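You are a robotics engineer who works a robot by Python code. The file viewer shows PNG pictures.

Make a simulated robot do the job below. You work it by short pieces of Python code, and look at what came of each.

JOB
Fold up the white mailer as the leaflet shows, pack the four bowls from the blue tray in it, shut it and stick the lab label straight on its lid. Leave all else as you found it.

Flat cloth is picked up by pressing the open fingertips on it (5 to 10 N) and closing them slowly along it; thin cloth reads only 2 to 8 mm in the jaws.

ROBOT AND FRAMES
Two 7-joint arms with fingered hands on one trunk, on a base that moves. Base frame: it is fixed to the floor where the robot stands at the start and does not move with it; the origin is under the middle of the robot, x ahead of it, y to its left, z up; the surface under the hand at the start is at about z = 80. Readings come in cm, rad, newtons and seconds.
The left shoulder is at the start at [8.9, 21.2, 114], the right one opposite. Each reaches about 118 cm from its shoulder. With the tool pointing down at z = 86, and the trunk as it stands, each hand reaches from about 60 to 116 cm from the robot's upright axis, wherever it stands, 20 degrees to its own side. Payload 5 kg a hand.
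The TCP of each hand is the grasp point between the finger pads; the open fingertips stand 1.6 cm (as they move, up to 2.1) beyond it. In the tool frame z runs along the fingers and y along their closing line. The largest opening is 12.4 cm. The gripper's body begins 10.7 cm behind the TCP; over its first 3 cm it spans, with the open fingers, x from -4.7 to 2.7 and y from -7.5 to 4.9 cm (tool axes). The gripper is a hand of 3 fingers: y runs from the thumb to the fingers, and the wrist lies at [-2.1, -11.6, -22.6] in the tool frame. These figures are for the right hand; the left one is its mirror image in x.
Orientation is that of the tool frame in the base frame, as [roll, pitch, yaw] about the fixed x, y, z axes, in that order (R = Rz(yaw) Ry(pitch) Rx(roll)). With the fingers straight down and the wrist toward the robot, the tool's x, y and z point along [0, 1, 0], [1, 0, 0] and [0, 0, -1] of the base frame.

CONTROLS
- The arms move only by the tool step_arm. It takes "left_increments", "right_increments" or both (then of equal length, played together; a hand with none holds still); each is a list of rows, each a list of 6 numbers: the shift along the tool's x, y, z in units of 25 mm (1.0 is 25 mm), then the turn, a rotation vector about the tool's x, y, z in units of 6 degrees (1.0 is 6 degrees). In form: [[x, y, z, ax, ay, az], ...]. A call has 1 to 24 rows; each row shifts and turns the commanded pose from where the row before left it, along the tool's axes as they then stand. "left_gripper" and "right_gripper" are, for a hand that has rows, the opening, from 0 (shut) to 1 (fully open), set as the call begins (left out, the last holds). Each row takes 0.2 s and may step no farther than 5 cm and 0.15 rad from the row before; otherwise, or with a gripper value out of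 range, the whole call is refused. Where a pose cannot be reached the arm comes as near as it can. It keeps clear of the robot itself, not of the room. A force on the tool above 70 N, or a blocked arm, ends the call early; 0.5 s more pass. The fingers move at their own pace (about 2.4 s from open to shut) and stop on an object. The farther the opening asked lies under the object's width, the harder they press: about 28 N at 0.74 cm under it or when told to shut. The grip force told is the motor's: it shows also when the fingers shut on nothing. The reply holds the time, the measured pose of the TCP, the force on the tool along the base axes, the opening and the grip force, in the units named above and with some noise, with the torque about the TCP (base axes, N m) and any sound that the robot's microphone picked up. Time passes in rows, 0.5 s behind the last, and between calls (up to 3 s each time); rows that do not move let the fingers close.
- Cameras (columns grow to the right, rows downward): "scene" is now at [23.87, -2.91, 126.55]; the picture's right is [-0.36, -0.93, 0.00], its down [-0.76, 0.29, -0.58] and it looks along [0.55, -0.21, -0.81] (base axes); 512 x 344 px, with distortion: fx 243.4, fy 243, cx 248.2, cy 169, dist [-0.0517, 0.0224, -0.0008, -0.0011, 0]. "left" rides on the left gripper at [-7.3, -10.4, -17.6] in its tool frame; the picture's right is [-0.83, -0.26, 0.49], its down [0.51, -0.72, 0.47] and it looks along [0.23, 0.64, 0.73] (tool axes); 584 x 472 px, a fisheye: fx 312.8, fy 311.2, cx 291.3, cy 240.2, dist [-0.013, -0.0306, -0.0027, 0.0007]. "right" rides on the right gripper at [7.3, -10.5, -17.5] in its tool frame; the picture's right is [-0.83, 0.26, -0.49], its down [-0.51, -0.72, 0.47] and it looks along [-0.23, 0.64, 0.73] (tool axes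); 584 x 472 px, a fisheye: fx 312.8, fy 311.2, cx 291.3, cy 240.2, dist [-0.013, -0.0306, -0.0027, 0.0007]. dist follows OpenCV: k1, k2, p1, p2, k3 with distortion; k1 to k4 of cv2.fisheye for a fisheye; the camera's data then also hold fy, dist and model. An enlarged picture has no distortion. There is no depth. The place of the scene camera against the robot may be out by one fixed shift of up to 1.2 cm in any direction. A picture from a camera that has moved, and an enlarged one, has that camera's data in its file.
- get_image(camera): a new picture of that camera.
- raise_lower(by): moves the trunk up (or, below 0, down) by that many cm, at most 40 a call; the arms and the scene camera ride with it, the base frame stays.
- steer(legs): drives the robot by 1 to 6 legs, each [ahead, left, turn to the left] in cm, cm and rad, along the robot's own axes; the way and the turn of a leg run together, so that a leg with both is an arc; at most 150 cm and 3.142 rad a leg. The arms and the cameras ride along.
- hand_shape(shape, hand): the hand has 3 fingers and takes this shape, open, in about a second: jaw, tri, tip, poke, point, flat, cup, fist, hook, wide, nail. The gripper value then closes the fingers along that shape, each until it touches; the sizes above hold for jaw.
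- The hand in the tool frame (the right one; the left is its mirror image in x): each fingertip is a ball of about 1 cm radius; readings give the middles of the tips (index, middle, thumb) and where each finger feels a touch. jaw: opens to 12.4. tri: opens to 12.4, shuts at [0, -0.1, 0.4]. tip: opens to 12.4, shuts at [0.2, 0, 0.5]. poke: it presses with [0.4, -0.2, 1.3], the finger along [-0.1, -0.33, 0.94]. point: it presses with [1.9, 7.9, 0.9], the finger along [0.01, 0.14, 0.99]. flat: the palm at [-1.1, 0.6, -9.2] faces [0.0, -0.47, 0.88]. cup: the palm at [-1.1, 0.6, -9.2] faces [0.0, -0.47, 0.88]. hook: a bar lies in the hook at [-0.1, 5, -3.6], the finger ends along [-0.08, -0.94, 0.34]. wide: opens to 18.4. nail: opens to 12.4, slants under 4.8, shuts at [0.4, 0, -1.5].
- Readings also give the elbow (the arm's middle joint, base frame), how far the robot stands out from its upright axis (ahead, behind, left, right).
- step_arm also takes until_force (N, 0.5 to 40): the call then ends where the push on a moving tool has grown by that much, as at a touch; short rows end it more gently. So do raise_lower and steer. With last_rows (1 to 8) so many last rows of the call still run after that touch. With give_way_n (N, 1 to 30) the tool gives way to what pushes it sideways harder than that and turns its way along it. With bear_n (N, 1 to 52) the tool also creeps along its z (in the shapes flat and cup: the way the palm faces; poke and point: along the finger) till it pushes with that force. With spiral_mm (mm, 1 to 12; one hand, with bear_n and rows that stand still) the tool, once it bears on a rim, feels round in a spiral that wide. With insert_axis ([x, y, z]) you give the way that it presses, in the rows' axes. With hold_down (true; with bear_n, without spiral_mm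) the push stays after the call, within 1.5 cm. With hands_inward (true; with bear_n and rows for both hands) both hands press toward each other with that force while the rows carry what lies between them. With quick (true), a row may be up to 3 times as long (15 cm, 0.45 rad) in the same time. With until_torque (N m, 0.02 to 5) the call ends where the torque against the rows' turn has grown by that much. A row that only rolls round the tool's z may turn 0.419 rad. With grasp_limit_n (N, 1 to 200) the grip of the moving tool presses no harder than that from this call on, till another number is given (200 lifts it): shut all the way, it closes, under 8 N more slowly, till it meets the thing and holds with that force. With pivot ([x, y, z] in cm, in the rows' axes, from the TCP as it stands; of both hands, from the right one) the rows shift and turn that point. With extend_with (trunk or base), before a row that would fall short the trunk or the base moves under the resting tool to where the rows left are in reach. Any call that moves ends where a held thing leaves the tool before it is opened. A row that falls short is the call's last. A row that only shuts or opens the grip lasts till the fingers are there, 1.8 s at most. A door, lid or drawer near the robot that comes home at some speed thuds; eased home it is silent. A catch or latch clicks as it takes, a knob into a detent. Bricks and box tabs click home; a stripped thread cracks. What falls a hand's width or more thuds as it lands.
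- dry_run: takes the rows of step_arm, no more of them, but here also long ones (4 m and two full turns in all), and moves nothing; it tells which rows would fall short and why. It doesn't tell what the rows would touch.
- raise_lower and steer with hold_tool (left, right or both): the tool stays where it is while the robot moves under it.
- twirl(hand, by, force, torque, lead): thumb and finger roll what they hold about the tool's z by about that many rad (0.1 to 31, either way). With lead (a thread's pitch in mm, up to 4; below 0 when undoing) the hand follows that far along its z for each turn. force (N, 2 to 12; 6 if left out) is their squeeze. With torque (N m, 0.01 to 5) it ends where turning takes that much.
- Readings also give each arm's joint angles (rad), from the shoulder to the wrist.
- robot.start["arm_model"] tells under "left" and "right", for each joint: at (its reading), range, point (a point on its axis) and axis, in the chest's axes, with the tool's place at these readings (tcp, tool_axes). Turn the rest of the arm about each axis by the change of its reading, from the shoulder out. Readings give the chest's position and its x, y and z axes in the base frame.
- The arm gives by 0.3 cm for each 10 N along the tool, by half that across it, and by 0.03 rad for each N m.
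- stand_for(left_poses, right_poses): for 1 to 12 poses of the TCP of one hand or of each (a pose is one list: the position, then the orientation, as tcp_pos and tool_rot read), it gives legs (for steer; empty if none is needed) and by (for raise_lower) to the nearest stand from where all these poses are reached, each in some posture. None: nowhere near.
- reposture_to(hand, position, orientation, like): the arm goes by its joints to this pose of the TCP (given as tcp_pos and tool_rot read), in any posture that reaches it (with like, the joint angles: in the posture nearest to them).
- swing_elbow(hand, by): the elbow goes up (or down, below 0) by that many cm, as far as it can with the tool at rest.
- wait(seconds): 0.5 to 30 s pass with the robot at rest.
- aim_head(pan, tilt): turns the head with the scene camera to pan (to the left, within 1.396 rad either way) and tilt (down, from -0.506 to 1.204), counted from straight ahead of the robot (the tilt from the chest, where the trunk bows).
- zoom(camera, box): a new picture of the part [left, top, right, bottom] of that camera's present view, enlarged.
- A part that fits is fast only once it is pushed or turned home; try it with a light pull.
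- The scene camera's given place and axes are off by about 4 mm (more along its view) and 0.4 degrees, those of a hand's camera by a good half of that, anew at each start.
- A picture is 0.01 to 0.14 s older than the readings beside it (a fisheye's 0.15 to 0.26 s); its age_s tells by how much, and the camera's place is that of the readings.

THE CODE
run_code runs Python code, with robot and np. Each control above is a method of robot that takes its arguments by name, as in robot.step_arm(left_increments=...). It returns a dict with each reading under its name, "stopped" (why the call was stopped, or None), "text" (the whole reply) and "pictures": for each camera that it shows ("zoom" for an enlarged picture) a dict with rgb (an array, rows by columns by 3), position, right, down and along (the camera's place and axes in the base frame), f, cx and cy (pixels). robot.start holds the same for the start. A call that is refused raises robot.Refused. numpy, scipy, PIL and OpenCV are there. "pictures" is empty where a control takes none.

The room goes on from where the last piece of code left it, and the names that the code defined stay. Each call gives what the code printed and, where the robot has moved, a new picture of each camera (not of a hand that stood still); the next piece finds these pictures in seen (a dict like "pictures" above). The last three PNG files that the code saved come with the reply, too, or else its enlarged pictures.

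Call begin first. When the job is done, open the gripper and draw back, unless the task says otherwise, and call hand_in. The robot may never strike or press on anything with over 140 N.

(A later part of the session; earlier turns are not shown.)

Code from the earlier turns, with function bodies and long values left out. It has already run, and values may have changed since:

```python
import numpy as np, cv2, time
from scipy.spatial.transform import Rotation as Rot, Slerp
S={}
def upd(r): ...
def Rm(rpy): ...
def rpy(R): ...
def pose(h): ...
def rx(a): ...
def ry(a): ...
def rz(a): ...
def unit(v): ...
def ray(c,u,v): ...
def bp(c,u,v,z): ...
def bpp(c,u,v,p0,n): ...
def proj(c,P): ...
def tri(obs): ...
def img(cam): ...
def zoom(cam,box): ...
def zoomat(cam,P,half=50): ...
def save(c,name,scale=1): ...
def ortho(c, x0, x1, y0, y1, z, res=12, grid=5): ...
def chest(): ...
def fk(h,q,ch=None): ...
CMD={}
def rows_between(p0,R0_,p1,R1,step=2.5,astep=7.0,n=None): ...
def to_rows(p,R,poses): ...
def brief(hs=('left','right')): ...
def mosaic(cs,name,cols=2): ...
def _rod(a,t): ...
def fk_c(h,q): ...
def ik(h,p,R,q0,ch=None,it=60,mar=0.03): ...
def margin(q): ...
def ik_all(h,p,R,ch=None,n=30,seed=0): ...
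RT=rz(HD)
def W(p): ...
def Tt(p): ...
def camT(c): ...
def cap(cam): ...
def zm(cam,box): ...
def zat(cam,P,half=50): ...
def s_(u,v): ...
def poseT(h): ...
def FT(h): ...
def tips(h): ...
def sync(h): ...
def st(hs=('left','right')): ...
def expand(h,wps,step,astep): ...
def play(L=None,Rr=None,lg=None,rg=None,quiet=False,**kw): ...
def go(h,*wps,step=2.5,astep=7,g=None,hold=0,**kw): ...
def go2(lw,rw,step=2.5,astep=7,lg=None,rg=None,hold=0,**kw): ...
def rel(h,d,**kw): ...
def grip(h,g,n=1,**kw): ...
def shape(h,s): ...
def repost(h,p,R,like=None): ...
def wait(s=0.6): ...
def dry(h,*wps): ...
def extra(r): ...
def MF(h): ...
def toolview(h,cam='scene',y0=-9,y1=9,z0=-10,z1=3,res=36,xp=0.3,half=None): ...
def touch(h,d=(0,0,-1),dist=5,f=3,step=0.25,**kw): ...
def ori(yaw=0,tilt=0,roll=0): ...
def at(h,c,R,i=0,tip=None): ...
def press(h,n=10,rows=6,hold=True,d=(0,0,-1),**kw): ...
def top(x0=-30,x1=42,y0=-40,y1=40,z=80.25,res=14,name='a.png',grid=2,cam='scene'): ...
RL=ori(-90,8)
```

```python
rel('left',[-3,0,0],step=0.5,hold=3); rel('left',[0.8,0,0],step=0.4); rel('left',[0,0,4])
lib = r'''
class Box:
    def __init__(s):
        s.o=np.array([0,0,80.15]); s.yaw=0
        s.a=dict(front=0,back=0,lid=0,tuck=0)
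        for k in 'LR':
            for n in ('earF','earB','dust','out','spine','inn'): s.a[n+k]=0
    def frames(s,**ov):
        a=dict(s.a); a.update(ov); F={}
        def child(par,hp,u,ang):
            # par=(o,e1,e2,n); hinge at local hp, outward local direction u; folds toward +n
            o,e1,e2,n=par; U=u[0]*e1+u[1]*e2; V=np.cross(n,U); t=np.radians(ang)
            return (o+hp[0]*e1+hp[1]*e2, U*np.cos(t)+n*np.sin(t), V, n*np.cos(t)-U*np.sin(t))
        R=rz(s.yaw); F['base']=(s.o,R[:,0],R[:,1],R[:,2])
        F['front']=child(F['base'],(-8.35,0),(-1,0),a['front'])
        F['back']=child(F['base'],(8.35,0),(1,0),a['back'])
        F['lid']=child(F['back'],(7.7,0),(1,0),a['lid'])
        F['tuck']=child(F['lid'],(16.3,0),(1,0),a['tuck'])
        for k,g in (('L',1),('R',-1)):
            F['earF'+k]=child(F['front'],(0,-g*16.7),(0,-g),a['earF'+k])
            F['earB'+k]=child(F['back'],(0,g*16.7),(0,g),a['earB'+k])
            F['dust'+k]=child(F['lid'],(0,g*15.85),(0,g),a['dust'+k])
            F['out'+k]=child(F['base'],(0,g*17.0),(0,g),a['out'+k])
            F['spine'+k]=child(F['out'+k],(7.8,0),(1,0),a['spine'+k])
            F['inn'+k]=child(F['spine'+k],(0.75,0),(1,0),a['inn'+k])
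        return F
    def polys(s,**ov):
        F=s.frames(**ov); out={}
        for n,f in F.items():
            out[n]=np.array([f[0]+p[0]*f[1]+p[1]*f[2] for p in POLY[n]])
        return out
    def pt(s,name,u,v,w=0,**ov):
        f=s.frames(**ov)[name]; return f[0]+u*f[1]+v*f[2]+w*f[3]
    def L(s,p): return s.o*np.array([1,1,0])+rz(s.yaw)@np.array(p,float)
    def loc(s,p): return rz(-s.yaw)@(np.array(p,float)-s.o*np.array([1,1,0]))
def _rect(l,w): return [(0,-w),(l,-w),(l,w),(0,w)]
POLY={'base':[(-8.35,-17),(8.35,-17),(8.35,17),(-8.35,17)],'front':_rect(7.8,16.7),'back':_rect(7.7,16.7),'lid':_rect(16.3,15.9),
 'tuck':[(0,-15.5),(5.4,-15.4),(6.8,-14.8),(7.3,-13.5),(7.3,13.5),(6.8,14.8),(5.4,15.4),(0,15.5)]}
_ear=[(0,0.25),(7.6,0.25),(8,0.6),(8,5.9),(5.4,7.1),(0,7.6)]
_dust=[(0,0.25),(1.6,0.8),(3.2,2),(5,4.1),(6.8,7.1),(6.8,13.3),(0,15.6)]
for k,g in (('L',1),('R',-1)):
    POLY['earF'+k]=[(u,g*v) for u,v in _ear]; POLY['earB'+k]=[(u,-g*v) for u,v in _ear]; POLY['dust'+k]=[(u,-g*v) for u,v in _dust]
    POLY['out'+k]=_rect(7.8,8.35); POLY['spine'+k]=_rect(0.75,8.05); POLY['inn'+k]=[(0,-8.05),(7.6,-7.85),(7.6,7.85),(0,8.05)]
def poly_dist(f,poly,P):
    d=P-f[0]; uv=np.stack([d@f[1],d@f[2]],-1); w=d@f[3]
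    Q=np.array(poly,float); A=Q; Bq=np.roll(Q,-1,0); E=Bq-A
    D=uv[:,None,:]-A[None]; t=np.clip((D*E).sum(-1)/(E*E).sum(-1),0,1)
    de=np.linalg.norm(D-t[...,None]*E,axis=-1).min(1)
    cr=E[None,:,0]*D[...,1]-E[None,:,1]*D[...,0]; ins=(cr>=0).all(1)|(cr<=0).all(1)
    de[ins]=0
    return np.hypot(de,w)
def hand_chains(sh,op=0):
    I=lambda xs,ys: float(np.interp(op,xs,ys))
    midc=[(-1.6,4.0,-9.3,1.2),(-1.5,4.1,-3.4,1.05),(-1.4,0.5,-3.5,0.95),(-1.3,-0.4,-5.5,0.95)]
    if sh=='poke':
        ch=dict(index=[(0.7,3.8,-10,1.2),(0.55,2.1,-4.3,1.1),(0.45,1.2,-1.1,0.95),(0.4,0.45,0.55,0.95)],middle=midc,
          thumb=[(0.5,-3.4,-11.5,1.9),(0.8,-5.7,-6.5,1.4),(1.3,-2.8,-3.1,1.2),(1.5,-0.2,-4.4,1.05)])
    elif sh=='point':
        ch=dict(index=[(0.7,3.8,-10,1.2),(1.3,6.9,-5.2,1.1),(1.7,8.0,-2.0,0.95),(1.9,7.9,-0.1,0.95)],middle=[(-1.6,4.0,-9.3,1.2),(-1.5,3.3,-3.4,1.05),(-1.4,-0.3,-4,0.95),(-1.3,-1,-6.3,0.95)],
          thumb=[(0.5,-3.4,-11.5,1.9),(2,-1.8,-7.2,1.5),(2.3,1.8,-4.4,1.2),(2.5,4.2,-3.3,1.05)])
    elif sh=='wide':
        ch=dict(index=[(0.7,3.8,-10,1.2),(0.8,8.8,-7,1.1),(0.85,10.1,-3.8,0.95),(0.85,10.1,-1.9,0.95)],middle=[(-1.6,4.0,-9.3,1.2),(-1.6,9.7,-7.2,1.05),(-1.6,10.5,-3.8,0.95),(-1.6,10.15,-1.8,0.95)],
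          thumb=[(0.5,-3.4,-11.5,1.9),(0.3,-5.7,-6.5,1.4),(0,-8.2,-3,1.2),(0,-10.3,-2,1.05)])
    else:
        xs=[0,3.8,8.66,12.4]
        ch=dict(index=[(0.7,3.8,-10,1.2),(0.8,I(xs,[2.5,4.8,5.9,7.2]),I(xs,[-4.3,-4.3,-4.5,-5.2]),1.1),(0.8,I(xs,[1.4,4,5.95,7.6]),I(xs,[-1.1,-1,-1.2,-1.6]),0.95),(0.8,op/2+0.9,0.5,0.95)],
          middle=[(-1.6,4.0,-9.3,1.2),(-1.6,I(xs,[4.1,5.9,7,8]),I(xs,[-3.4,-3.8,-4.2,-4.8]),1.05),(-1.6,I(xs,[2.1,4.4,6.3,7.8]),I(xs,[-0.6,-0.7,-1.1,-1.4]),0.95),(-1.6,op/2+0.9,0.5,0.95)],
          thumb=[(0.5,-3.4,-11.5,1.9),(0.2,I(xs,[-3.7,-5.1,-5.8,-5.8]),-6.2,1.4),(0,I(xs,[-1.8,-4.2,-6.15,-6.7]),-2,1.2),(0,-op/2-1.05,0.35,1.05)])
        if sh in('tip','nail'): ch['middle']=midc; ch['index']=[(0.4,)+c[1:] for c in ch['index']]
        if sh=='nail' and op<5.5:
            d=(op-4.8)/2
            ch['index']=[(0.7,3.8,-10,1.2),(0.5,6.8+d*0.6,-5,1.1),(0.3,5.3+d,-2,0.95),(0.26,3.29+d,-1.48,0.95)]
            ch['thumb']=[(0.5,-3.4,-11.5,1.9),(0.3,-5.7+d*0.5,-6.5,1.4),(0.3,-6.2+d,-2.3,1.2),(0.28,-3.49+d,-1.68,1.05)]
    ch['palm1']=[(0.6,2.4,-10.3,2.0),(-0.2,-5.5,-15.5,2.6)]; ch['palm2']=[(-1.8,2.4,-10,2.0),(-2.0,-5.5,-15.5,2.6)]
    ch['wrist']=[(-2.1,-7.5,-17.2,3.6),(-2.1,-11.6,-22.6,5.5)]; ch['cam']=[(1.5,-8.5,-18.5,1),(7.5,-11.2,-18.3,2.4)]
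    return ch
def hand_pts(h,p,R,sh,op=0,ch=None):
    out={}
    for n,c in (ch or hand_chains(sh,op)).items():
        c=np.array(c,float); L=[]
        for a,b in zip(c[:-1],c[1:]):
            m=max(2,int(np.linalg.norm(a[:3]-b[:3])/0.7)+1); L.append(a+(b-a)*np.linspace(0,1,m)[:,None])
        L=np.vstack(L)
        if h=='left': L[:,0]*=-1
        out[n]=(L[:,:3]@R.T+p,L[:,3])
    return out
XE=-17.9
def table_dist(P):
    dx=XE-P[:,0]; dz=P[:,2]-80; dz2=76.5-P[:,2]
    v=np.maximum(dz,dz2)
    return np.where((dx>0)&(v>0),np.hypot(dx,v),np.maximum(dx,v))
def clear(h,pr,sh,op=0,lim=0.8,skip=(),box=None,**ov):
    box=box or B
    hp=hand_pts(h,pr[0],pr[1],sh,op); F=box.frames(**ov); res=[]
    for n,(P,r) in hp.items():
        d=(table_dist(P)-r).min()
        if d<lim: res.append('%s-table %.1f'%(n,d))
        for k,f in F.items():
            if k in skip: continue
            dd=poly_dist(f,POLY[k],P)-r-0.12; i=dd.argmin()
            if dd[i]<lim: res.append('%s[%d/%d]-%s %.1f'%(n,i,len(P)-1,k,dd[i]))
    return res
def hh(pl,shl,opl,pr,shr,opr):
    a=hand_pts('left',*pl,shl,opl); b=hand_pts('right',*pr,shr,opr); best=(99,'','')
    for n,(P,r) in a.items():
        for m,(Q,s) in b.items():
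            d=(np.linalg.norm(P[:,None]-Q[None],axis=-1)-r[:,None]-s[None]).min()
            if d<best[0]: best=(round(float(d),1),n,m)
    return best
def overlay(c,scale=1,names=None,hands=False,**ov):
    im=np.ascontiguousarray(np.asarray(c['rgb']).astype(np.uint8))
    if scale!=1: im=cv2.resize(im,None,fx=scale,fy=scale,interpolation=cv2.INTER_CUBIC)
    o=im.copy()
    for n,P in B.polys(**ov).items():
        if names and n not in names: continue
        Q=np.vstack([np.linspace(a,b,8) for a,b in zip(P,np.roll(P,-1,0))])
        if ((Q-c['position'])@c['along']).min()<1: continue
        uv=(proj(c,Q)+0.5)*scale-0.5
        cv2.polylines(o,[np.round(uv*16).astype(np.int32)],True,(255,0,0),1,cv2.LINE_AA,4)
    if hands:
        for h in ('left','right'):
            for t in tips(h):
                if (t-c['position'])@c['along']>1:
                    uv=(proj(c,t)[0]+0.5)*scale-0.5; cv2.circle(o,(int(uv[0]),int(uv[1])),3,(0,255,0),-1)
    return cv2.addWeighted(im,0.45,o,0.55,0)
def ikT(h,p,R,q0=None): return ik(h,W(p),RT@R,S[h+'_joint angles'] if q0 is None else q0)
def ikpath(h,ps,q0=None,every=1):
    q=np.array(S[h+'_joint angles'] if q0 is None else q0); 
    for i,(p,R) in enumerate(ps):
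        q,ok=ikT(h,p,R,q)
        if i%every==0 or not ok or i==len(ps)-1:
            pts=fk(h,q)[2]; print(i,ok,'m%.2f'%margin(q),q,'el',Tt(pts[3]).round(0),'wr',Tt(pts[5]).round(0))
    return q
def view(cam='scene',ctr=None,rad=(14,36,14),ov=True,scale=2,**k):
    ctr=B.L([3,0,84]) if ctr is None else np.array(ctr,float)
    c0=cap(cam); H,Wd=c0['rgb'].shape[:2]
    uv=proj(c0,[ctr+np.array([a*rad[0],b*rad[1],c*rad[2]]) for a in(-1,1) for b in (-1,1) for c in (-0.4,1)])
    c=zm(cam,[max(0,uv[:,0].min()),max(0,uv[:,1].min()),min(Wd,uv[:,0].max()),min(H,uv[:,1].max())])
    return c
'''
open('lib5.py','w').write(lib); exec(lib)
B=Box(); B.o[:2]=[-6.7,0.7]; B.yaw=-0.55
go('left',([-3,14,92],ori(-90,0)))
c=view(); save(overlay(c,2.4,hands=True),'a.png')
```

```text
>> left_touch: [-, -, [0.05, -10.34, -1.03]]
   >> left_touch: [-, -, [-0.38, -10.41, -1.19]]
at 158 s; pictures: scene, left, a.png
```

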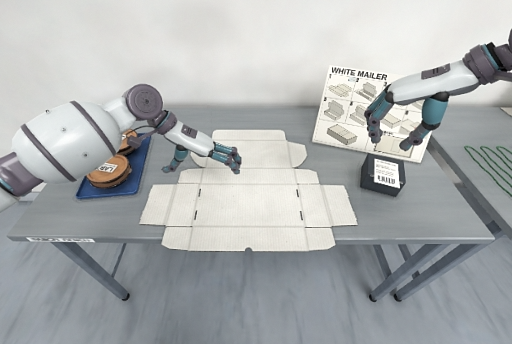

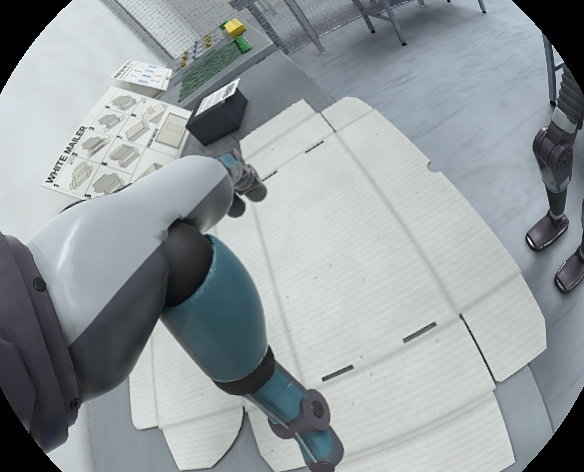

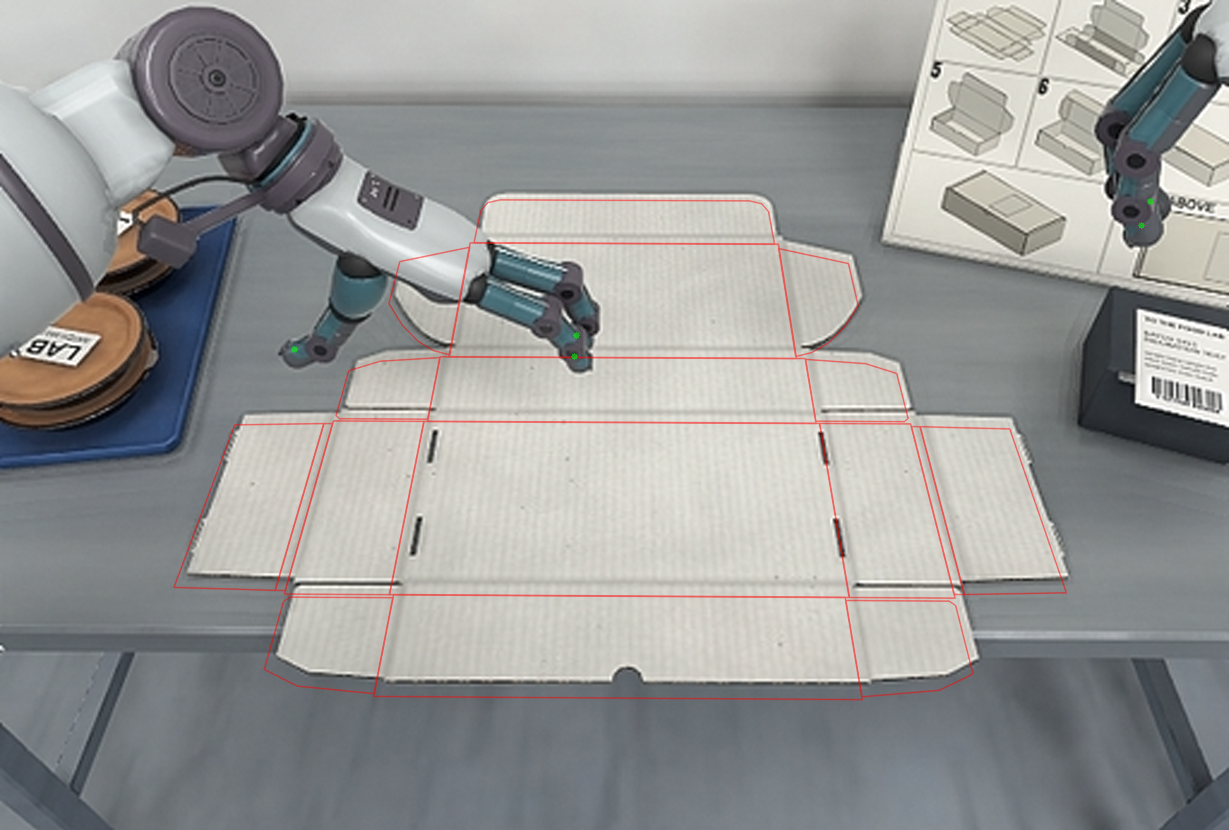

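```python
lib = r'''
def fit_slots(c,apply=True):
    P=[];Q=[]
    for sx in (-4.42,4.42):
        for sy in (-16.35,16.35):
            e=B.L([sx,sy,0]); res=20
            o=ortho(c,e[0]-3,e[0]+3,e[1]-1.6,e[1]+1.6,80.15,res=res,grid=0).mean(-1)
            m=(o<0.6*np.median(o)).astype(np.uint8); n,lab,stt,cen=cv2.connectedComponentsWithStats(m)
            for i in range(1,n):
                if 55<stt[i,3]<85 and stt[i,2]<25:
                    P.append([sx,sy]);Q.append([e[0]+3-cen[i][1]/res,e[1]+1.6-cen[i][0]/res])
    P=np.array(P);Q=np.array(Q)
    if len(P)<2: print('slots',len(P),Q); return
    a=P-P.mean(0);b=Q-Q.mean(0); th=np.arctan2((a[:,0]*b[:,1]-a[:,1]*b[:,0]).sum(),(a*b).sum())
    R=rz(np.degrees(th))[:2,:2]; o=Q.mean(0)-R@P.mean(0)
    print('slots',len(P),'o',o,'yaw %.2f'%np.degrees(th),'res',np.abs(P@R.T+o-Q).max().round(2))
    if apply: B.o[:2]=o; B.yaw=np.degrees(th)
'''
open('lib6.py','w').write(lib); exec(lib)
B.o[:2]=[-5.8,0.1]
fit_slots(c); fit_slots(cap('left'),False); fit_slots(zat('left',B.L([0,16,80]),90),False)
print(S['chest position'],S['chest axes'])
POKE=np.array([0.4,0.4,0.5])
def pk(h,c,R): return at(h,c,R,tip=POKE*[(-1 if h=='left' else 1),1,1])
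hold=pk('left',B.L([1,8,81.3]),ori(-90,10))
path=[]
for th in range(-10,131,10):
    tilt=np.interp(th,[0,45,90,130],[75,55,30,10])
    R=ori(25,tilt)
    cpt=B.pt('front',np.interp(th,[0,45],[6.6,6.2]),4,-1.15,front=th)
    pr=pk('right',cpt,R); path.append(pr)
    print(th,cpt,clear('right',pr,'poke',front=max(th,0)),hh(hold,'poke',0,pr,'poke',0),clear('left',hold,'poke',front=max(th,0),skip=('base',)))
q=ikpath('right',rows_between(*CMD['right'],*path[0],5,15)+path,every=3)
```

```text
slots 4 o [-5.49  0.11] yaw -0.42 res 0.08
slots 2 o [-4.83  0.29] yaw -0.35 res 0.03
slots 2 o [-4.78  0.35] yaw -0.30 res 0.05
[-4.36, 25.54, 129.94] [[0.8669, -0.3256, -0.3775], [0.3517, 0.9361, 0.0001], [0.3534, -0.1329, 0.926]]
-10 [-20.17  -3.78  77.87] ['index[12/16]-front -0.3', 'middle[12/18]-front -0.3'] (18.0, 'index', 'index') ['index-table 0.3']
0 [-20.47  -3.78  79.  ] ['index[13/16]-front -1.0', 'middle[13/18]-front 0.4'] (18.1, 'index', 'index') ['index-table 0.3']
10 [-20.48  -3.78  80.15] ['index[13/16]-front -1.0', 'middle[13/18]-front 0.4'] (17.9, 'index', 'index') ['index-table 0.3']
20 [-20.3   -3.78  81.27] ['index[13/16]-front -0.8', 'middle[13/18]-front 0.4'] (17.6, 'index', 'index') ['index-table 0.3']
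30 [-19.93  -3.79  82.32] ['index[13/16]-front -0.7', 'middle[13/18]-front 0.5'] (17.1, 'index', 'index') ['index-table 0.3']
40 [-19.4   -3.79  83.28] ['index[13/16]-front -0.5', 'middle[13/18]-front 0.6'] (16.6, 'index', 'index') ['index-table 0.3']
50 [-18.74  -3.79  84.16] ['index[13/16]-front -0.4', 'middle[13/18]-front 0.7'] (16.0, 'index', 'index') ['index-table 0.3']
60 [-17.97  -3.8   84.94] ['index[13/16]-front -0.2'] (15.3, 'index', 'index') ['index-table 0.3']
70 [-17.07  -3.81  85.58] ['index[13/16]-front -0.1'] (14.3, 'index', 'middle') ['index-table 0.3']
80 [-16.08  -3.81  86.06] ['index[16/16]-front 0.0'] (13.2, 'index', 'middle') ['index-table 0.3']
90 [-15.02  -3.82  86.35] ['index[16/16]-front 0.0'] (12.0, 'index', 'middle') ['index-table 0.3']
100 [-13.93  -3.83  86.46] ['index[16/16]-front 0.0'] (11.1, 'index', 'middle') ['index-table 0.3']
110 [-12.83  -3.84  86.37] ['index[16/16]-front 0.0'] (10.2, 'index', 'middle') ['index-table 0.3']
120 [-11.77  -3.85  86.09] ['index[16/16]-front 0.0'] (9.6, 'index', 'middle') ['index-table 0.3']
130 [-10.77  -3.85  85.64] ['index[16/16]-front 0.0'] (8.7, 'index', 'index') ['index-table 0.3']
0 True m0.37 [ 1.41  1.36 -0.97  2.15  1.7  -0.91 -0.31] el [-55. -67. 124.] wr [-20. -40. 129.]
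3 True m0.18 [ 0.79  1.37 -0.86  2.33  0.33 -0.24  0.73] el [-60. -67. 119.] wr [-31. -35. 109.]
6 True m0.37 [ 0.01  0.54 -0.26  2.15 -0.57  0.11  0.87] el [-79. -44.  89.] wr [-39. -25.  87.]
9 True m0.39 [-0.07 -0.01 -0.08  1.82 -0.59  0.69  0.58] el [-84. -20.  85.] wr [-42. -17.  72.]
12 True m0.49 [-0.1   0.11 -0.17  2.02 -0.68  0.37  0.72] el [-86. -26.  86.] wr [-43. -17.  80.]
15 True m0.31 [ 0.05  0.47 -0.43  2.21 -0.66 -0.21  0.91] el [-78. -41.  87.] wr [-41. -17.  89.]
18 True m0.21 [ 0.42  0.72 -0.7   2.31 -0.24 -0.73  0.83] el [-63. -51.  92.] wr [-36. -16.  98.]
21 True m0.25 [ 0.71  0.72 -0.81  2.27  0.16 -1.04  0.71] el [-52. -51.  94.] wr [-29. -14. 104.]
23 True m0.33 [ 0.84  0.68 -0.84  2.18  0.35 -1.2   0.64] el [-47. -49.  95.] wr [-24. -13. 106.]
at 158 s; pictures: 173_zoom.png
```

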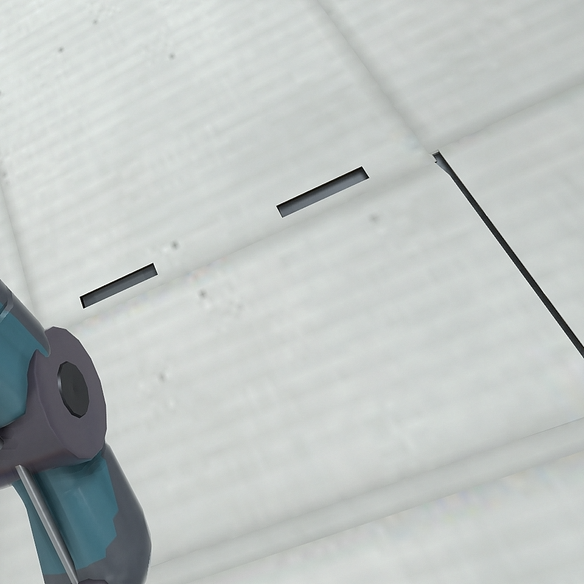

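```python
OBS=[]
def slot_obs(cam):
    c0=cap(cam); H,Wd=c0['rgb'].shape[:2]; n=0
    for i,(sx,sy) in enumerate([(a,b) for a in (-4.42,4.42) for b in (-16.35,16.35)]):
        e=B.L([sx,sy,80.25])
        if unit(e-c0['position'])@c0['along']<0.55: continue
        u,v=proj(c0,e)[0]
        if not(25<u<Wd-25 and 25<v<H-25): continue
        hf=25 if cam=='scene' else 50
        u=np.clip(u,hf,Wd-hf); v=np.clip(v,hf,H-hf)
        c=zm(cam,[u-hf,v-hf,u+hf,v+hf]); res=30
        o=ortho(c,e[0]-3.3,e[0]+3.3,e[1]-1.6,e[1]+1.6,80.25,res=res,grid=0).mean(-1)
        med=np.median(o)
        m=(o<0.75*med).astype(np.uint8); nn,lab,stt,cen=cv2.connectedComponentsWithStats(m)
        for k in range(1,nn):
            if 90<stt[k,3]<115 and 7<stt[k,2]<24:
                q=np.array([e[0]+3.3-cen[k][1]/res,e[1]+1.6-cen[k][0]/res,80.25])
                A=np.stack([c['right'],c['down'],c['along']],1)
                OBS.append((cam,i,c['position'].copy(),A,A.T@unit(q-c['position']),q)); print(cam,i,q); n+=1
    return n
shape('left','poke'); shape('right','poke')
for h,s in (('left',1),('right',-1)):
    for p,yaw,tilt in [([-3,14,92],-90,0),([-12,22,98],-30,0),([0,6,98],0,-10),([4,24,96],-120,0),([-10,0,100],-80,15),([-8,28,104],-70,20)]:
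        go(h,([p[0],s*p[1],p[2]],ori(s*yaw,tilt)),step=3.5,astep=8); wait(0.6)
        slot_obs(h)
    go(h,([-12,s*30,108],ori(-s*60,0)),step=3.5,astep=8); wait(0.6)
    slot_obs('scene')
save(cap('scene'),'a.png')
```

```text
left 0 [ -9.73 -15.79  80.25]
left 1 [-9.49 16.8  80.25]
left 2 [ -0.87 -15.86  80.25]
left 3 [-0.65 16.73 80.25]
left 0 [ -9.75 -15.83  80.25]
left 1 [-9.56 16.82 80.25]
left 2 [ -0.92 -15.89  80.25]
left 3 [-0.7  16.75 80.25]
left 0 [ -9.54 -16.11  80.25]
left 1 [-9.38 16.58 80.25]
left 2 [ -0.68 -16.16  80.25]
left 0 [ -9.71 -15.96  80.25]
left 0 [ -9.81 -15.85  80.25]
left 1 [-9.56 16.8  80.25]
left 2 [ -0.94 -15.87  80.25]
left 3 [-0.75 16.75 80.25]
scene 0 [-10.14 -16.31  80.25]
scene 1 [-9.84 16.47 80.25]
scene 2 [ -1.28 -16.34  80.25]
scene 3 [-1.03 16.42 80.25]
right 0 [-10.19 -16.58  80.25]
right 1 [-9.87 16.53 80.25]
right 2 [ -1.22 -16.66  80.25]
right 3 [-0.92 16.47 80.25]
right 0 [-10.21 -16.12  80.25]
right 1 [-9.95 16.84 80.25]
right 2 [ -1.23 -16.16  80.25]
right 3 [-1.   16.79 80.25]
right 0 [-10.08 -15.85  80.25]
right 1 [-9.85 17.22 80.25]
right 3 [-0.85 17.17 80.25]
right 2 [ -1.11 -16.54  80.25]
right 1 [-9.95 16.34 80.25]
right 0 [-10.17 -16.25  80.25]
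right 1 [-9.86 16.91 80.25]
right 2 [ -1.22 -16.32  80.25]
right 3 [-0.85 16.86 80.25]
scene 0 [-10.13 -16.31  80.25]
scene 1 [-9.86 16.47 80.25]
scene 2 [ -1.29 -16.33  80.25]
scene 3 [-1.02 16.42 80.25]
at 200 s; pictures: scene, right, left, a.png
```

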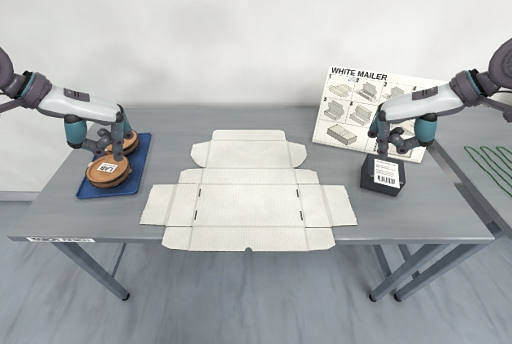

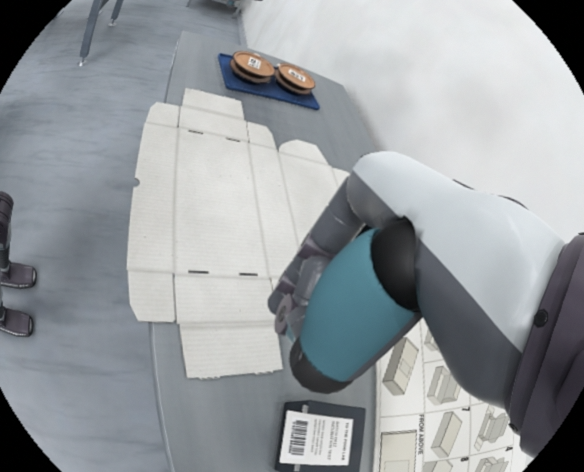

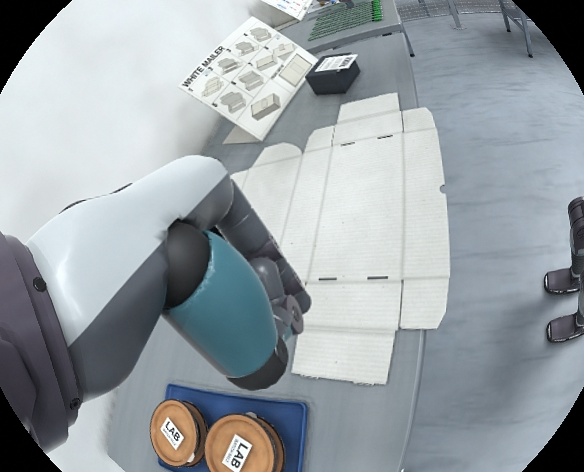

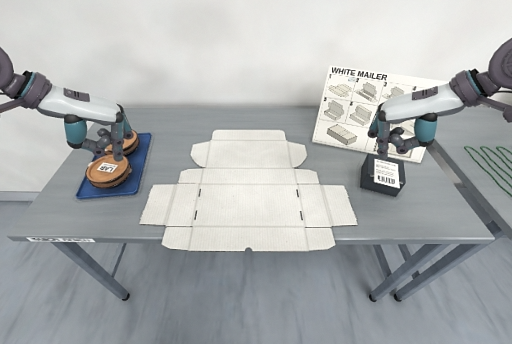

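```python
from scipy.optimize import least_squares
cams=['left','right','scene']
X0=np.array([B.L([a,b,0])[:2] for a in (-4.42,4.42) for b in (-16.35,16.35)])
def resid(x,show=False):
    X=x[:8].reshape(4,2); out=[]
    for cam,i,pos,A,d,q in OBS:
        k=cams.index(cam); t=x[8+6*k:11+6*k]; w=x[11+6*k:14+6*k]
        A2=A@Rot.from_rotvec(w).as_matrix(); p2=pos+A@t
        v=np.array([*X[i],80.25])-p2; dd=A2@d
        e=v-(v@dd)*dd; out+=list(e/0.08)
        if show: print(cam,i,e)
    for k in range(3):
        out+=list(x[8+6*k:11+6*k]/(0.25 if k<2 else 0.7))+list(x[11+6*k:14+6*k]/np.radians(0.25 if k<2 else 0.4))
    return np.array(out)
sol=least_squares(resid,np.concatenate([X0.ravel(),np.zeros(18)]),loss='soft_l1')
x=sol.x; print(x[:8].reshape(4,2))
for k in range(3): print(cams[k],x[8+6*k:11+6*k],np.degrees(x[11+6*k:14+6*k]))
resid(x,True);
```

```text
[[ -9.74 -16.2 ]
 [ -9.51  16.81]
 [ -0.8  -16.25]
 [ -0.57  16.76]]
left [-0.05 -0.01 -0.38] [ 0.13 -0.13  0.08]
right [ 0.55 -0.15  0.31] [-0.15 -0.25 -0.04]
scene [-0.2  -0.17 -0.31] [ 0.15 -0.03 -0.05]
left 0 [ 0.03  0.01 -0.01]
left 1 [-0.02 -0.04  0.01]
left 2 [-0.01  0.03 -0.03]
left 3 [-0.03 -0.02 -0.  ]
left 0 [-0.01 -0.04  0.04]
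left 1 [-0.01 -0.03  0.01]
left 2 [ 0.   -0.01  0.01]
left 3 [-0.03  0.   -0.  ]
left 0 [-0.1   0.02 -0.01]
left 1 [-0.07  0.03  0.02]
left 2 [-0.08  0.03 -0.04]
left 0 [-0.11 -0.11  0.06]
left 0 [0.03 0.   0.02]
left 1 [ 0.02 -0.01  0.01]
left 2 [0.01 0.01 0.01]
left 3 [0.06 0.02 0.02]
scene 0 [ 0.02  0.01 -0.01]
scene 1 [-0.01  0.01 -0.02]
scene 2 [ 0.01 -0.02 -0.  ]
scene 3 [ 0.02 -0.   -0.  ]
right 0 [0.06 0.04 0.01]
right 1 [0.01 0.02 0.02]
right 2 [0.01 0.06 0.02]
right 3 [0.01 0.03 0.04]
right 0 [0.   0.08 0.02]
right 1 [0.   0.04 0.06]
right 2 [-0.02  0.08  0.01]
right 3 [-0.01  0.06  0.08]
right 0 [ 0.02  0.03 -0.01]
right 1 [ 0.06 -0.06 -0.01]
right 3 [-0.01 -0.05 -0.01]
right 2 [ 0.14 -0.12 -0.08]
right 1 [-0.    0.12  0.1 ]
right 0 [ 0.   -0.09 -0.06]
right 1 [ 0.02 -0.06 -0.1 ]
right 2 [-0.02 -0.07 -0.06]
right 3 [-0.02 -0.05 -0.09]
scene 0 [-0.    0.01 -0.01]
scene 1 [-0.    0.01 -0.01]
scene 2 [ 0.   -0.01  0.  ]
scene 3 [ 0.01 -0.   -0.  ]
at 200 s; pictures: none, as the robot has not moved
```

```python
CAL={c:(x[8+6*k:11+6*k].copy(),x[11+6*k:14+6*k].copy()) for k,c in enumerate(cams)}
def fixcam(c,cam):
    d=camT(c); A=np.stack([d['right'],d['down'],d['along']],1); t,w=CAL[cam]
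    d['position']=d['position']+A@t; A=A@Rot.from_rotvec(w).as_matrix()
    d['right'],d['down'],d['along']=A.T; return d
def cap(cam): return fixcam(img(cam),cam)
def zm(cam,box): return fixcam(zoom(cam,box),cam)
src=open('lib5.py').read()
src=src.replace('8.35','8.42').replace('(7.7,0)','(7.75,0)').replace('_rect(7.7,','_rect(7.75,').replace('16.3,','16.45,').replace('16.7','16.85').replace('g*17.0','g*17.15').replace(',-17)',',-17.15)').replace(',17)',',17.15)').replace('15.85','15.95').replace('15.9)','16.0)').replace('(7.8,0)','(7.85,0)').replace('_rect(7.8,','_rect(7.85,')
open('lib5.py','w').write(src); exec(src)
src=open('lib6.py').read().replace('16.35','16.5').replace('4.42','4.47').replace('80.15','80.25'); open('lib6.py','w').write(src); exec(src)
B=Box(); B.o[:2]=[-5.15,0.28]; B.yaw=-0.38; B.o[2]=80.2
c=view(ctr=B.L([11,0,80]),rad=(29,35,1)); fit_slots(c)
save(overlay(c,2.6),'a.png')
hold=pk('left',B.L([1,8,81.9]),ori(-90,10))
go('left',(hold[0]+[0,0,5],hold[1]),hold); press('left',12); st('left')
```

```text
slots 4 o [-5.11  0.33] yaw -0.37 res 0.02
   >> left_still pressing with: 12
   >> left_touch: [[-0.85, 0.49, 1.51], -, -]
L p [-3.65  8.72 81.59] F [ 0.67  1.64 12.6 ] op 0.0 g 0.1 dcmd [0. 0. 0.] 0.0deg mar 0.89 el [-38.  49. 103.]
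at 206 s; pictures: scene, left, a.png
```

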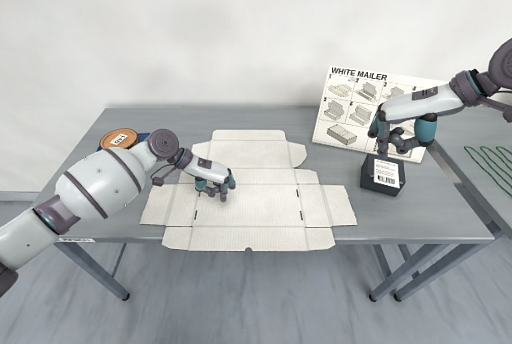

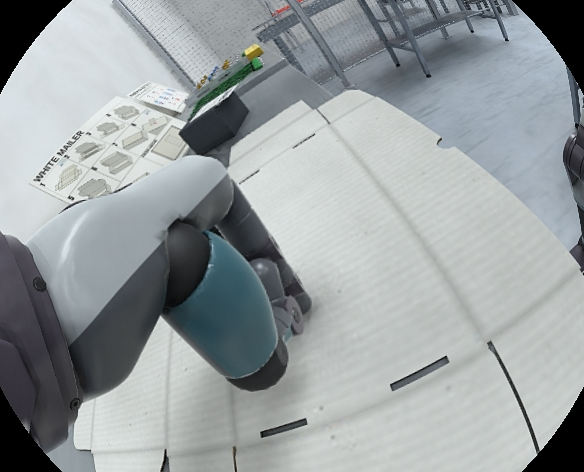

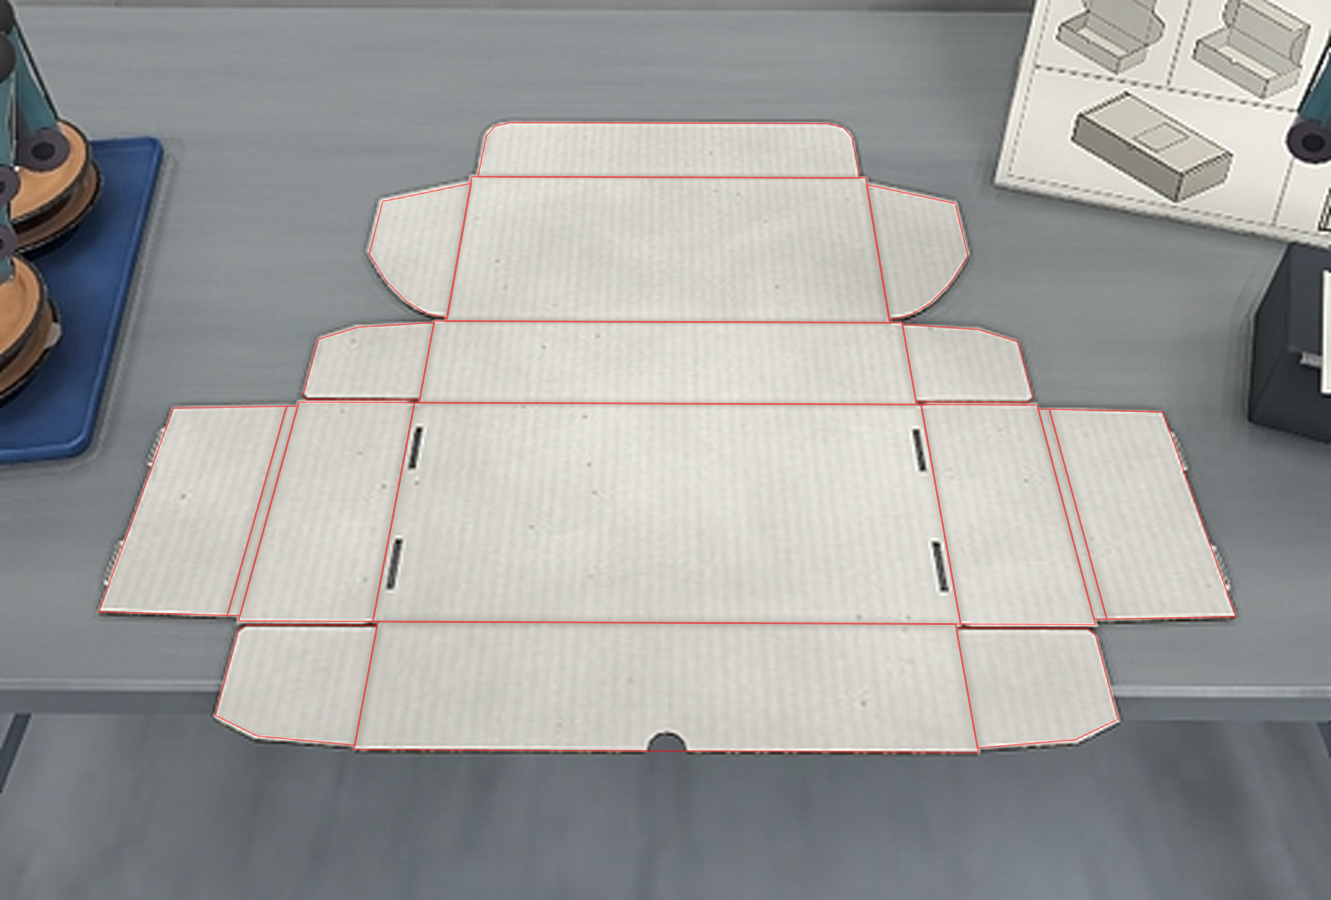

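```python
def fpath(th,r=6.5,v=4,yaw=35):
    tilt=np.interp(th,[0,45,90,130],[75,55,30,10])
    return pk('right',B.pt('front',r,v,-1.15,front=th),ori(yaw,tilt))
p0=fpath(-18,r=6.6); print(p0[0],clear('right',p0,'poke',lim=1.2))
pre=(p0[0]+[-5,-2,0],p0[1]); pre2=(p0[0]+[-6,-6,14],ori(35,55))
dry('right',pre2,pre,p0)
go('right',pre2,pre); st(); print(S['right_joint angles'])
go('right',p0,step=1,until_force=4); st(); print(tips('right')[0])
```

```text
[-19.73  -4.25  76.81] ['index-table 0.6', 'index[10/16]-front 0.0', 'middle[11/18]-front -1.1']
every row is in reach
right fingertips at the last pose, as now bent (base frame): [[40.0, 4.7, 76.8], [34.6, 1.4, 77.9], [34.8, 3.6, 77.7]]
   >> left_still pressing with: 12
   >> left_touch: [[-1.11, -0.82, 1.1], -, -]
L p [-3.5   8.43 81.42] F [ 3.76 -4.36 12.  ] op 0.0 g 0.0 dcmd [-0.15  0.29  0.17] 0.2deg mar 0.89 el [-38.  49. 102.]
R p [-24.4   -6.43  76.81] F [-0.32 -0.01  0.6 ] op 0.0 g 0.1 dcmd [-0.33  0.18 -0.  ] 0.2deg mar 0.66 el [-84. -32.  86.]
[-0.077, 0.257, -0.192, 1.826, -0.375, 0.726, 0.538]
   >> left_still pressing with: 12
   >> left_touch: [[-0.98, -0.67, 1.11], -, -]
   >> stopped in row 6 (right hand): the force on the tool changed by as much as was asked; the commanded pose now lies on the row's line, as far along as the tool got
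L p [-3.67  8.71 81.44] F [-0.1  -0.89 12.3 ] op 0.0 g 0.1 dcmd [0.03 0.01 0.15] 0.3deg mar 0.89 el [-38.  49. 102.]
R p [-20.82  -5.05  76.98] F [ 0.27 -0.43 -0.4 ] op 0.0 g 0.0 dcmd [0. 0. 0.] 0.0deg mar 0.65 el [-81. -32.  85.]
[-20.76  -4.4   76.96]
at 214 s; pictures: scene, right
```

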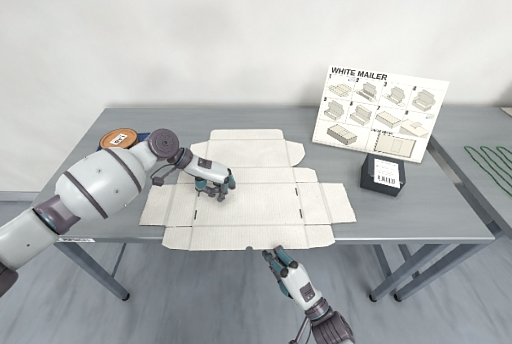

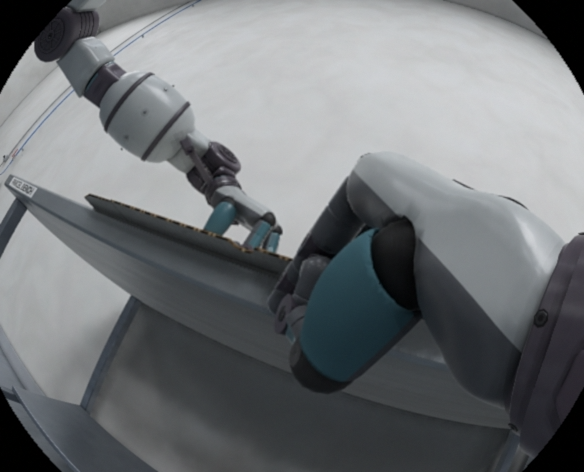

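```python
print(S['left_fingertips'])
rel('right',[-6,-2,0])
shape('right','point'); wait(1); print(S['right_fingertips'])
c=view(); fit_slots(c); save(overlay(c,2.2,hands=True),'a.png')
PT=np.array([1.9,7.9,-0.1])
def pn(h,c,R): return at(h,c,R,tip=PT*[(-1 if h=='left' else 1),1,1])
def fpath(th,r=6.5,v=4,yaw=20):
    tilt=np.interp(th,[0,45,90,130],[70,50,15,0])
    return pn('right',B.pt('front',r,v,-1.15,front=th),ori(yaw,tilt))
for th in list(range(-15,131,15)):
    pr=fpath(th); print(th,pr[0],clear('right',pr,'point',front=max(th,0),lim=1.0),hh(CMD['left'],'poke',0,pr,'point',0))
ikpath('right',[fpath(t) for t in range(-15,131,15)],every=2)
```

```text
[[-0.61, -0.83, 0.0], [1.27, -0.39, -5.7], [-0.82, -0.41, -4.99]]
   >> left_still pressing with: 12
   >> left_touch: [[-0.95, -0.76, 1.13], -, -]
   >> left_still pressing with: 12
   >> left_touch: [[-1.03, -0.69, 1.11], -, -]
   >> left_still pressing with: 12
   >> left_touch: [[-1.0, -0.71, 1.16], -, -]
[[1.99, 7.72, 0.05], [-1.34, -0.96, -6.88], [2.23, 3.73, -3.35]]
slots 3 o [-4.8   0.48] yaw 0.82 res 0.02
-15 [-20.94  -6.4   69.95] ['index-table 0.3', 'index[13/16]-front 1.0'] (17.7, 'index', 'index')
0 [-21.46  -6.41  71.59] ['index-table 0.8', 'index[13/16]-front -0.6'] (17.8, 'index', 'index')
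15 [-22.33  -6.7   73.67] ['index[13/16]-front -0.4'] (17.6, 'index', 'index')
30 [-22.71  -6.97  75.8 ] ['index[13/16]-front -0.1'] (17.1, 'index', 'index')
45 [-22.62  -7.21  77.87] ['index[15/16]-front 0.1'] (16.3, 'index', 'index')
60 [-22.52  -7.58  80.28] ['index[16/16]-front 0.1'] (15.3, 'index', 'index')
75 [-21.89  -7.86  82.55] ['index[16/16]-front 0.1'] (14.1, 'index', 'index')
90 [-20.81  -8.04  84.56] ['index[16/16]-front 0.1'] (12.9, 'index', 'index')
105 [-19.25  -8.07  85.39] ['index[16/16]-front 0.1'] (11.7, 'index', 'index')
120 [-17.66  -8.08  85.79] ['index[16/16]-front 0.1'] (10.5, 'middle', 'index')
0 True m0.44 [-0.06  0.04 -0.12  1.69 -0.37  0.66  0.35] el [-84. -22.  85.] wr [-44. -17.  67.]
2 True m0.50 [-0.13  0.1  -0.16  1.89 -0.4   0.42  0.41] el [-87. -25.  86.] wr [-45. -17.  73.]
4 True m0.37 [-0.13  0.29 -0.27  2.14 -0.41 -0.05  0.52] el [-86. -34.  87.] wr [-45. -18.  84.]
6 True m0.14 [ 0.16  0.59 -0.49  2.37 -0.11 -0.84  0.55] el [-73. -46.  89.] wr [-40. -17.  98.]
8 True m0.15 [ 0.47  0.58 -0.54  2.37  0.22 -1.32  0.49] el [-60. -46.  89.] wr [-33. -15. 106.]
9 True m0.20 [ 0.57  0.55 -0.55  2.31  0.31 -1.45  0.47] el [-56. -44.  89.] wr [-29. -15. 108.]
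at 218 s; pictures: scene, right, a.png
```

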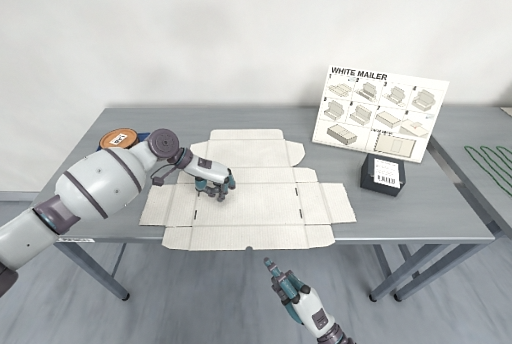

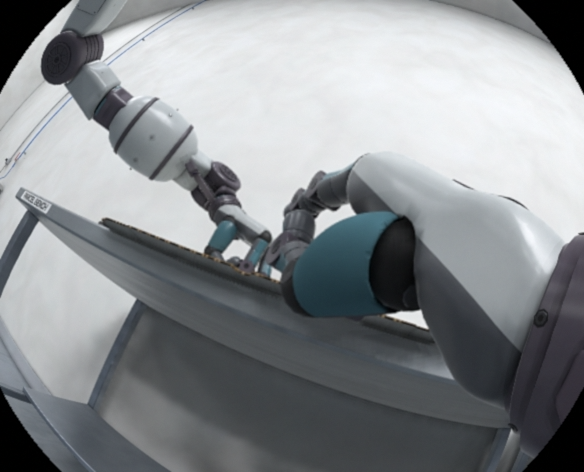

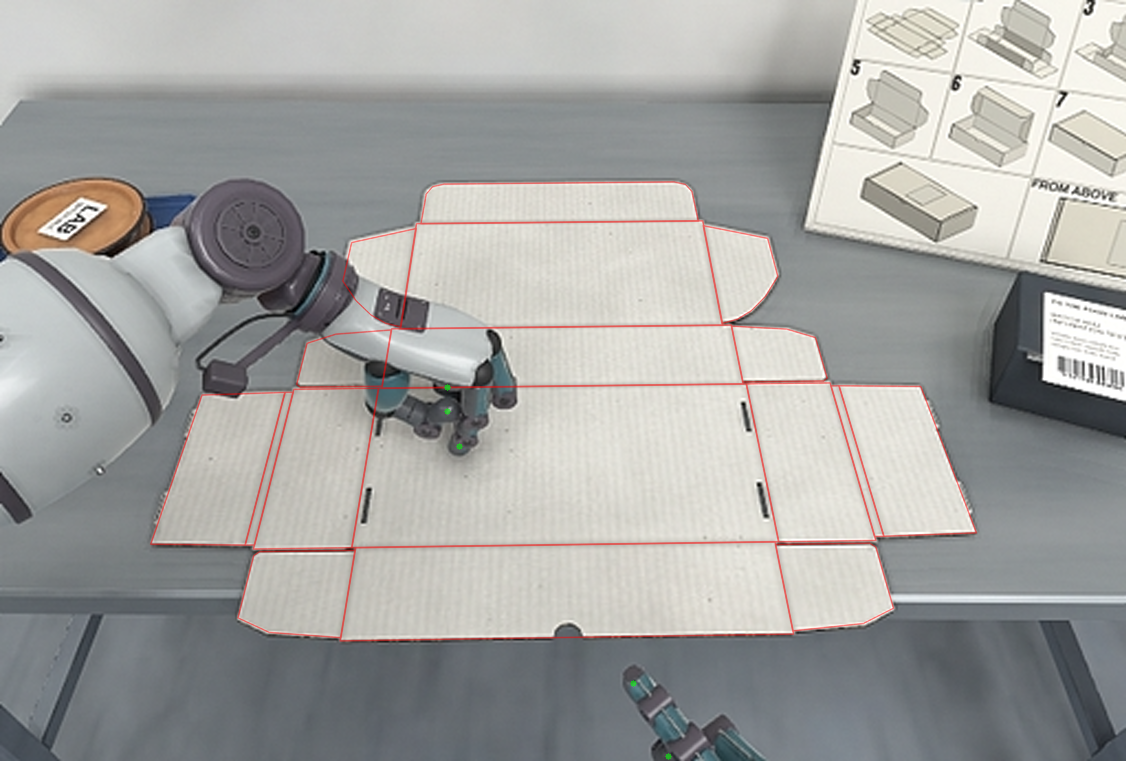

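```python
p0=fpath(-15,r=6.9)
go('right',(p0[0]+[-4,0,0],p0[1])); r=go('right',p0,step=1,until_force=4); st('right')
for th in (0,15,30,45,60):
    r=go('right',fpath(th,r=6.7),step=0.7,hold=4,quiet=True); print(th,MF('right'),S.get('right_touch'),r['stopped'],'L',FT('left'))
c1=zat('left',B.pt('front',4,0,front=60),150)
i1=overlay(c1,1,front=60)
for th in (45,30,15,3):
    r=go('right',fpath(th,r=6.7),step=0.7,hold=4,quiet=True); print(th,MF('right'),r.get('right_touch'),r['stopped'])
c2=zat('left',B.pt('front',4,0,front=60),150)
mosaic([i1,overlay(c2,1,front=30)],'a.png')
```

```text
>> left_still pressing with: 12
   >> left_touch: [[-1.01, -0.7, 1.16], -, -]
   >> left_still pressing with: 12
   >> left_touch: [[-1.03, -0.72, 1.09], -, -]
R p [-21.51  -6.32  69.65] F [ 0.03 -0.09 -0.8 ] op 0.0 g 0.1 dcmd [ 0.18 -0.08  0.2 ] 0.5deg mar 0.50 el [-84. -24.  84.]
0 [ 0.05 -0.02  0.45] None None L [ 1.25 -0.5  11.2 ]
15 [-0.12 -0.1  -3.61] [[1.73, 8.4, -1.5], None, None] None L [ 1.13 -0.75 10.  ]
30 [-2.73 -1.55 -5.24] [[1.44, 8.81, -0.34], None, None] None L [ 3.15 -0.43 13.  ]
45 [-4.31 -2.54 -4.86] [[1.39, 8.74, -0.27], None, None] None L [ 5.26  1.64 11.8 ]
60 [-4.62 -1.95 -4.65] [[1.41, 8.77, -0.34], None, None] None L [ 5.23 -0.3  11.2 ]
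45 [-1.34  0.6  -3.87] [[1.42, 8.62, -0.25], None, None] None
30 [-0.77  0.07 -1.27] [[1.47, 8.72, -0.39], None, None] None
15 [-0.02 -0.2   0.11] None None
3 [ 0.11 -0.09 -0.12] None None
at 237 s; pictures: scene, right, a.png
```

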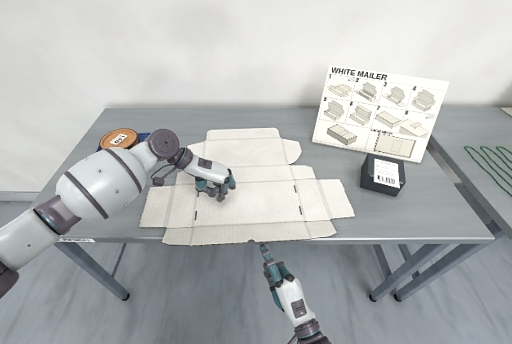

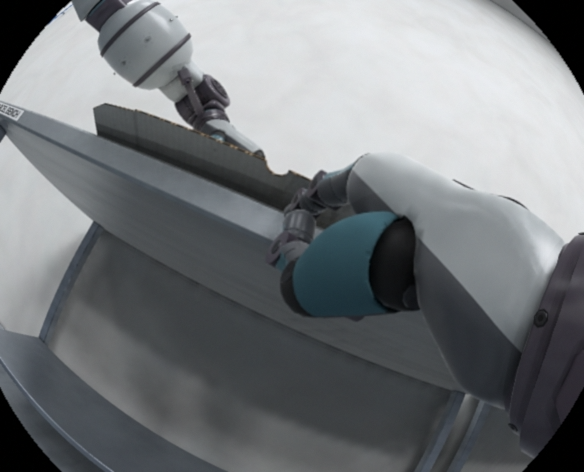

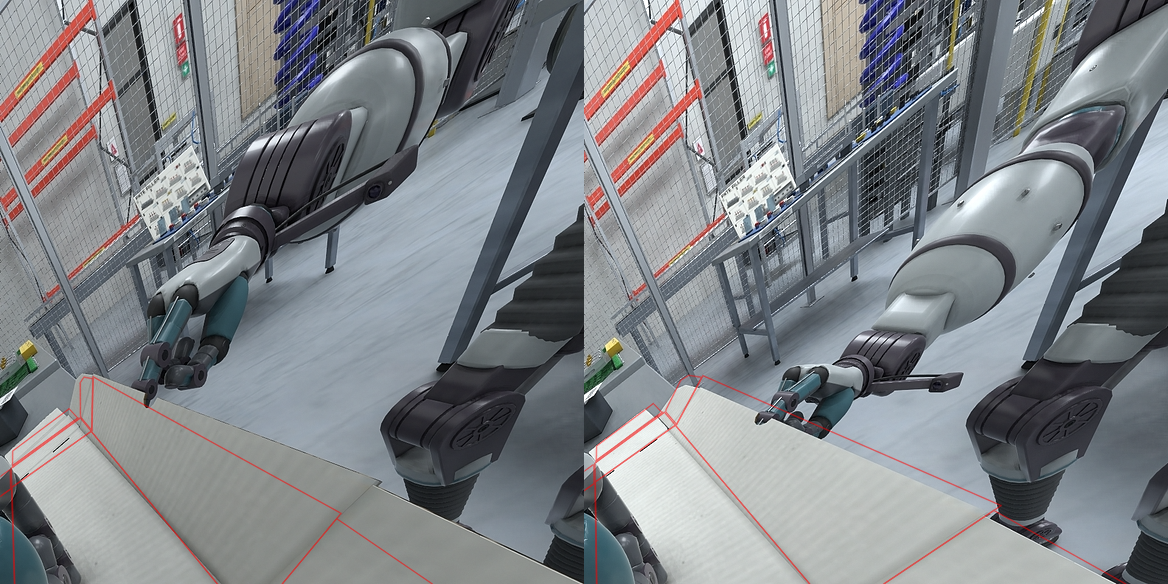

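```python
rel('right',[-4,0,0])
sync('left'); rel('left',[0,0,6]); shape('left','jaw'); go('left',([-2,20,96],ori(-90,0)),g=1)
c=view(); fit_slots(c); 
B.a['front']=20
save(overlay(c,2.2,hands=True),'a.png')
cl=zat('left',B.pt('front',4,-12),110); save(overlay(cl,1.5),'b.png')
```

```text
>> left_still pressing with: 12
   >> left_touch: [[-1.09, -0.91, 1.06], -, -]
slots 4 o [-4.28  0.55] yaw 3.22 res 0.03
at 242 s; pictures: scene, right, left, a.png, b.png
```

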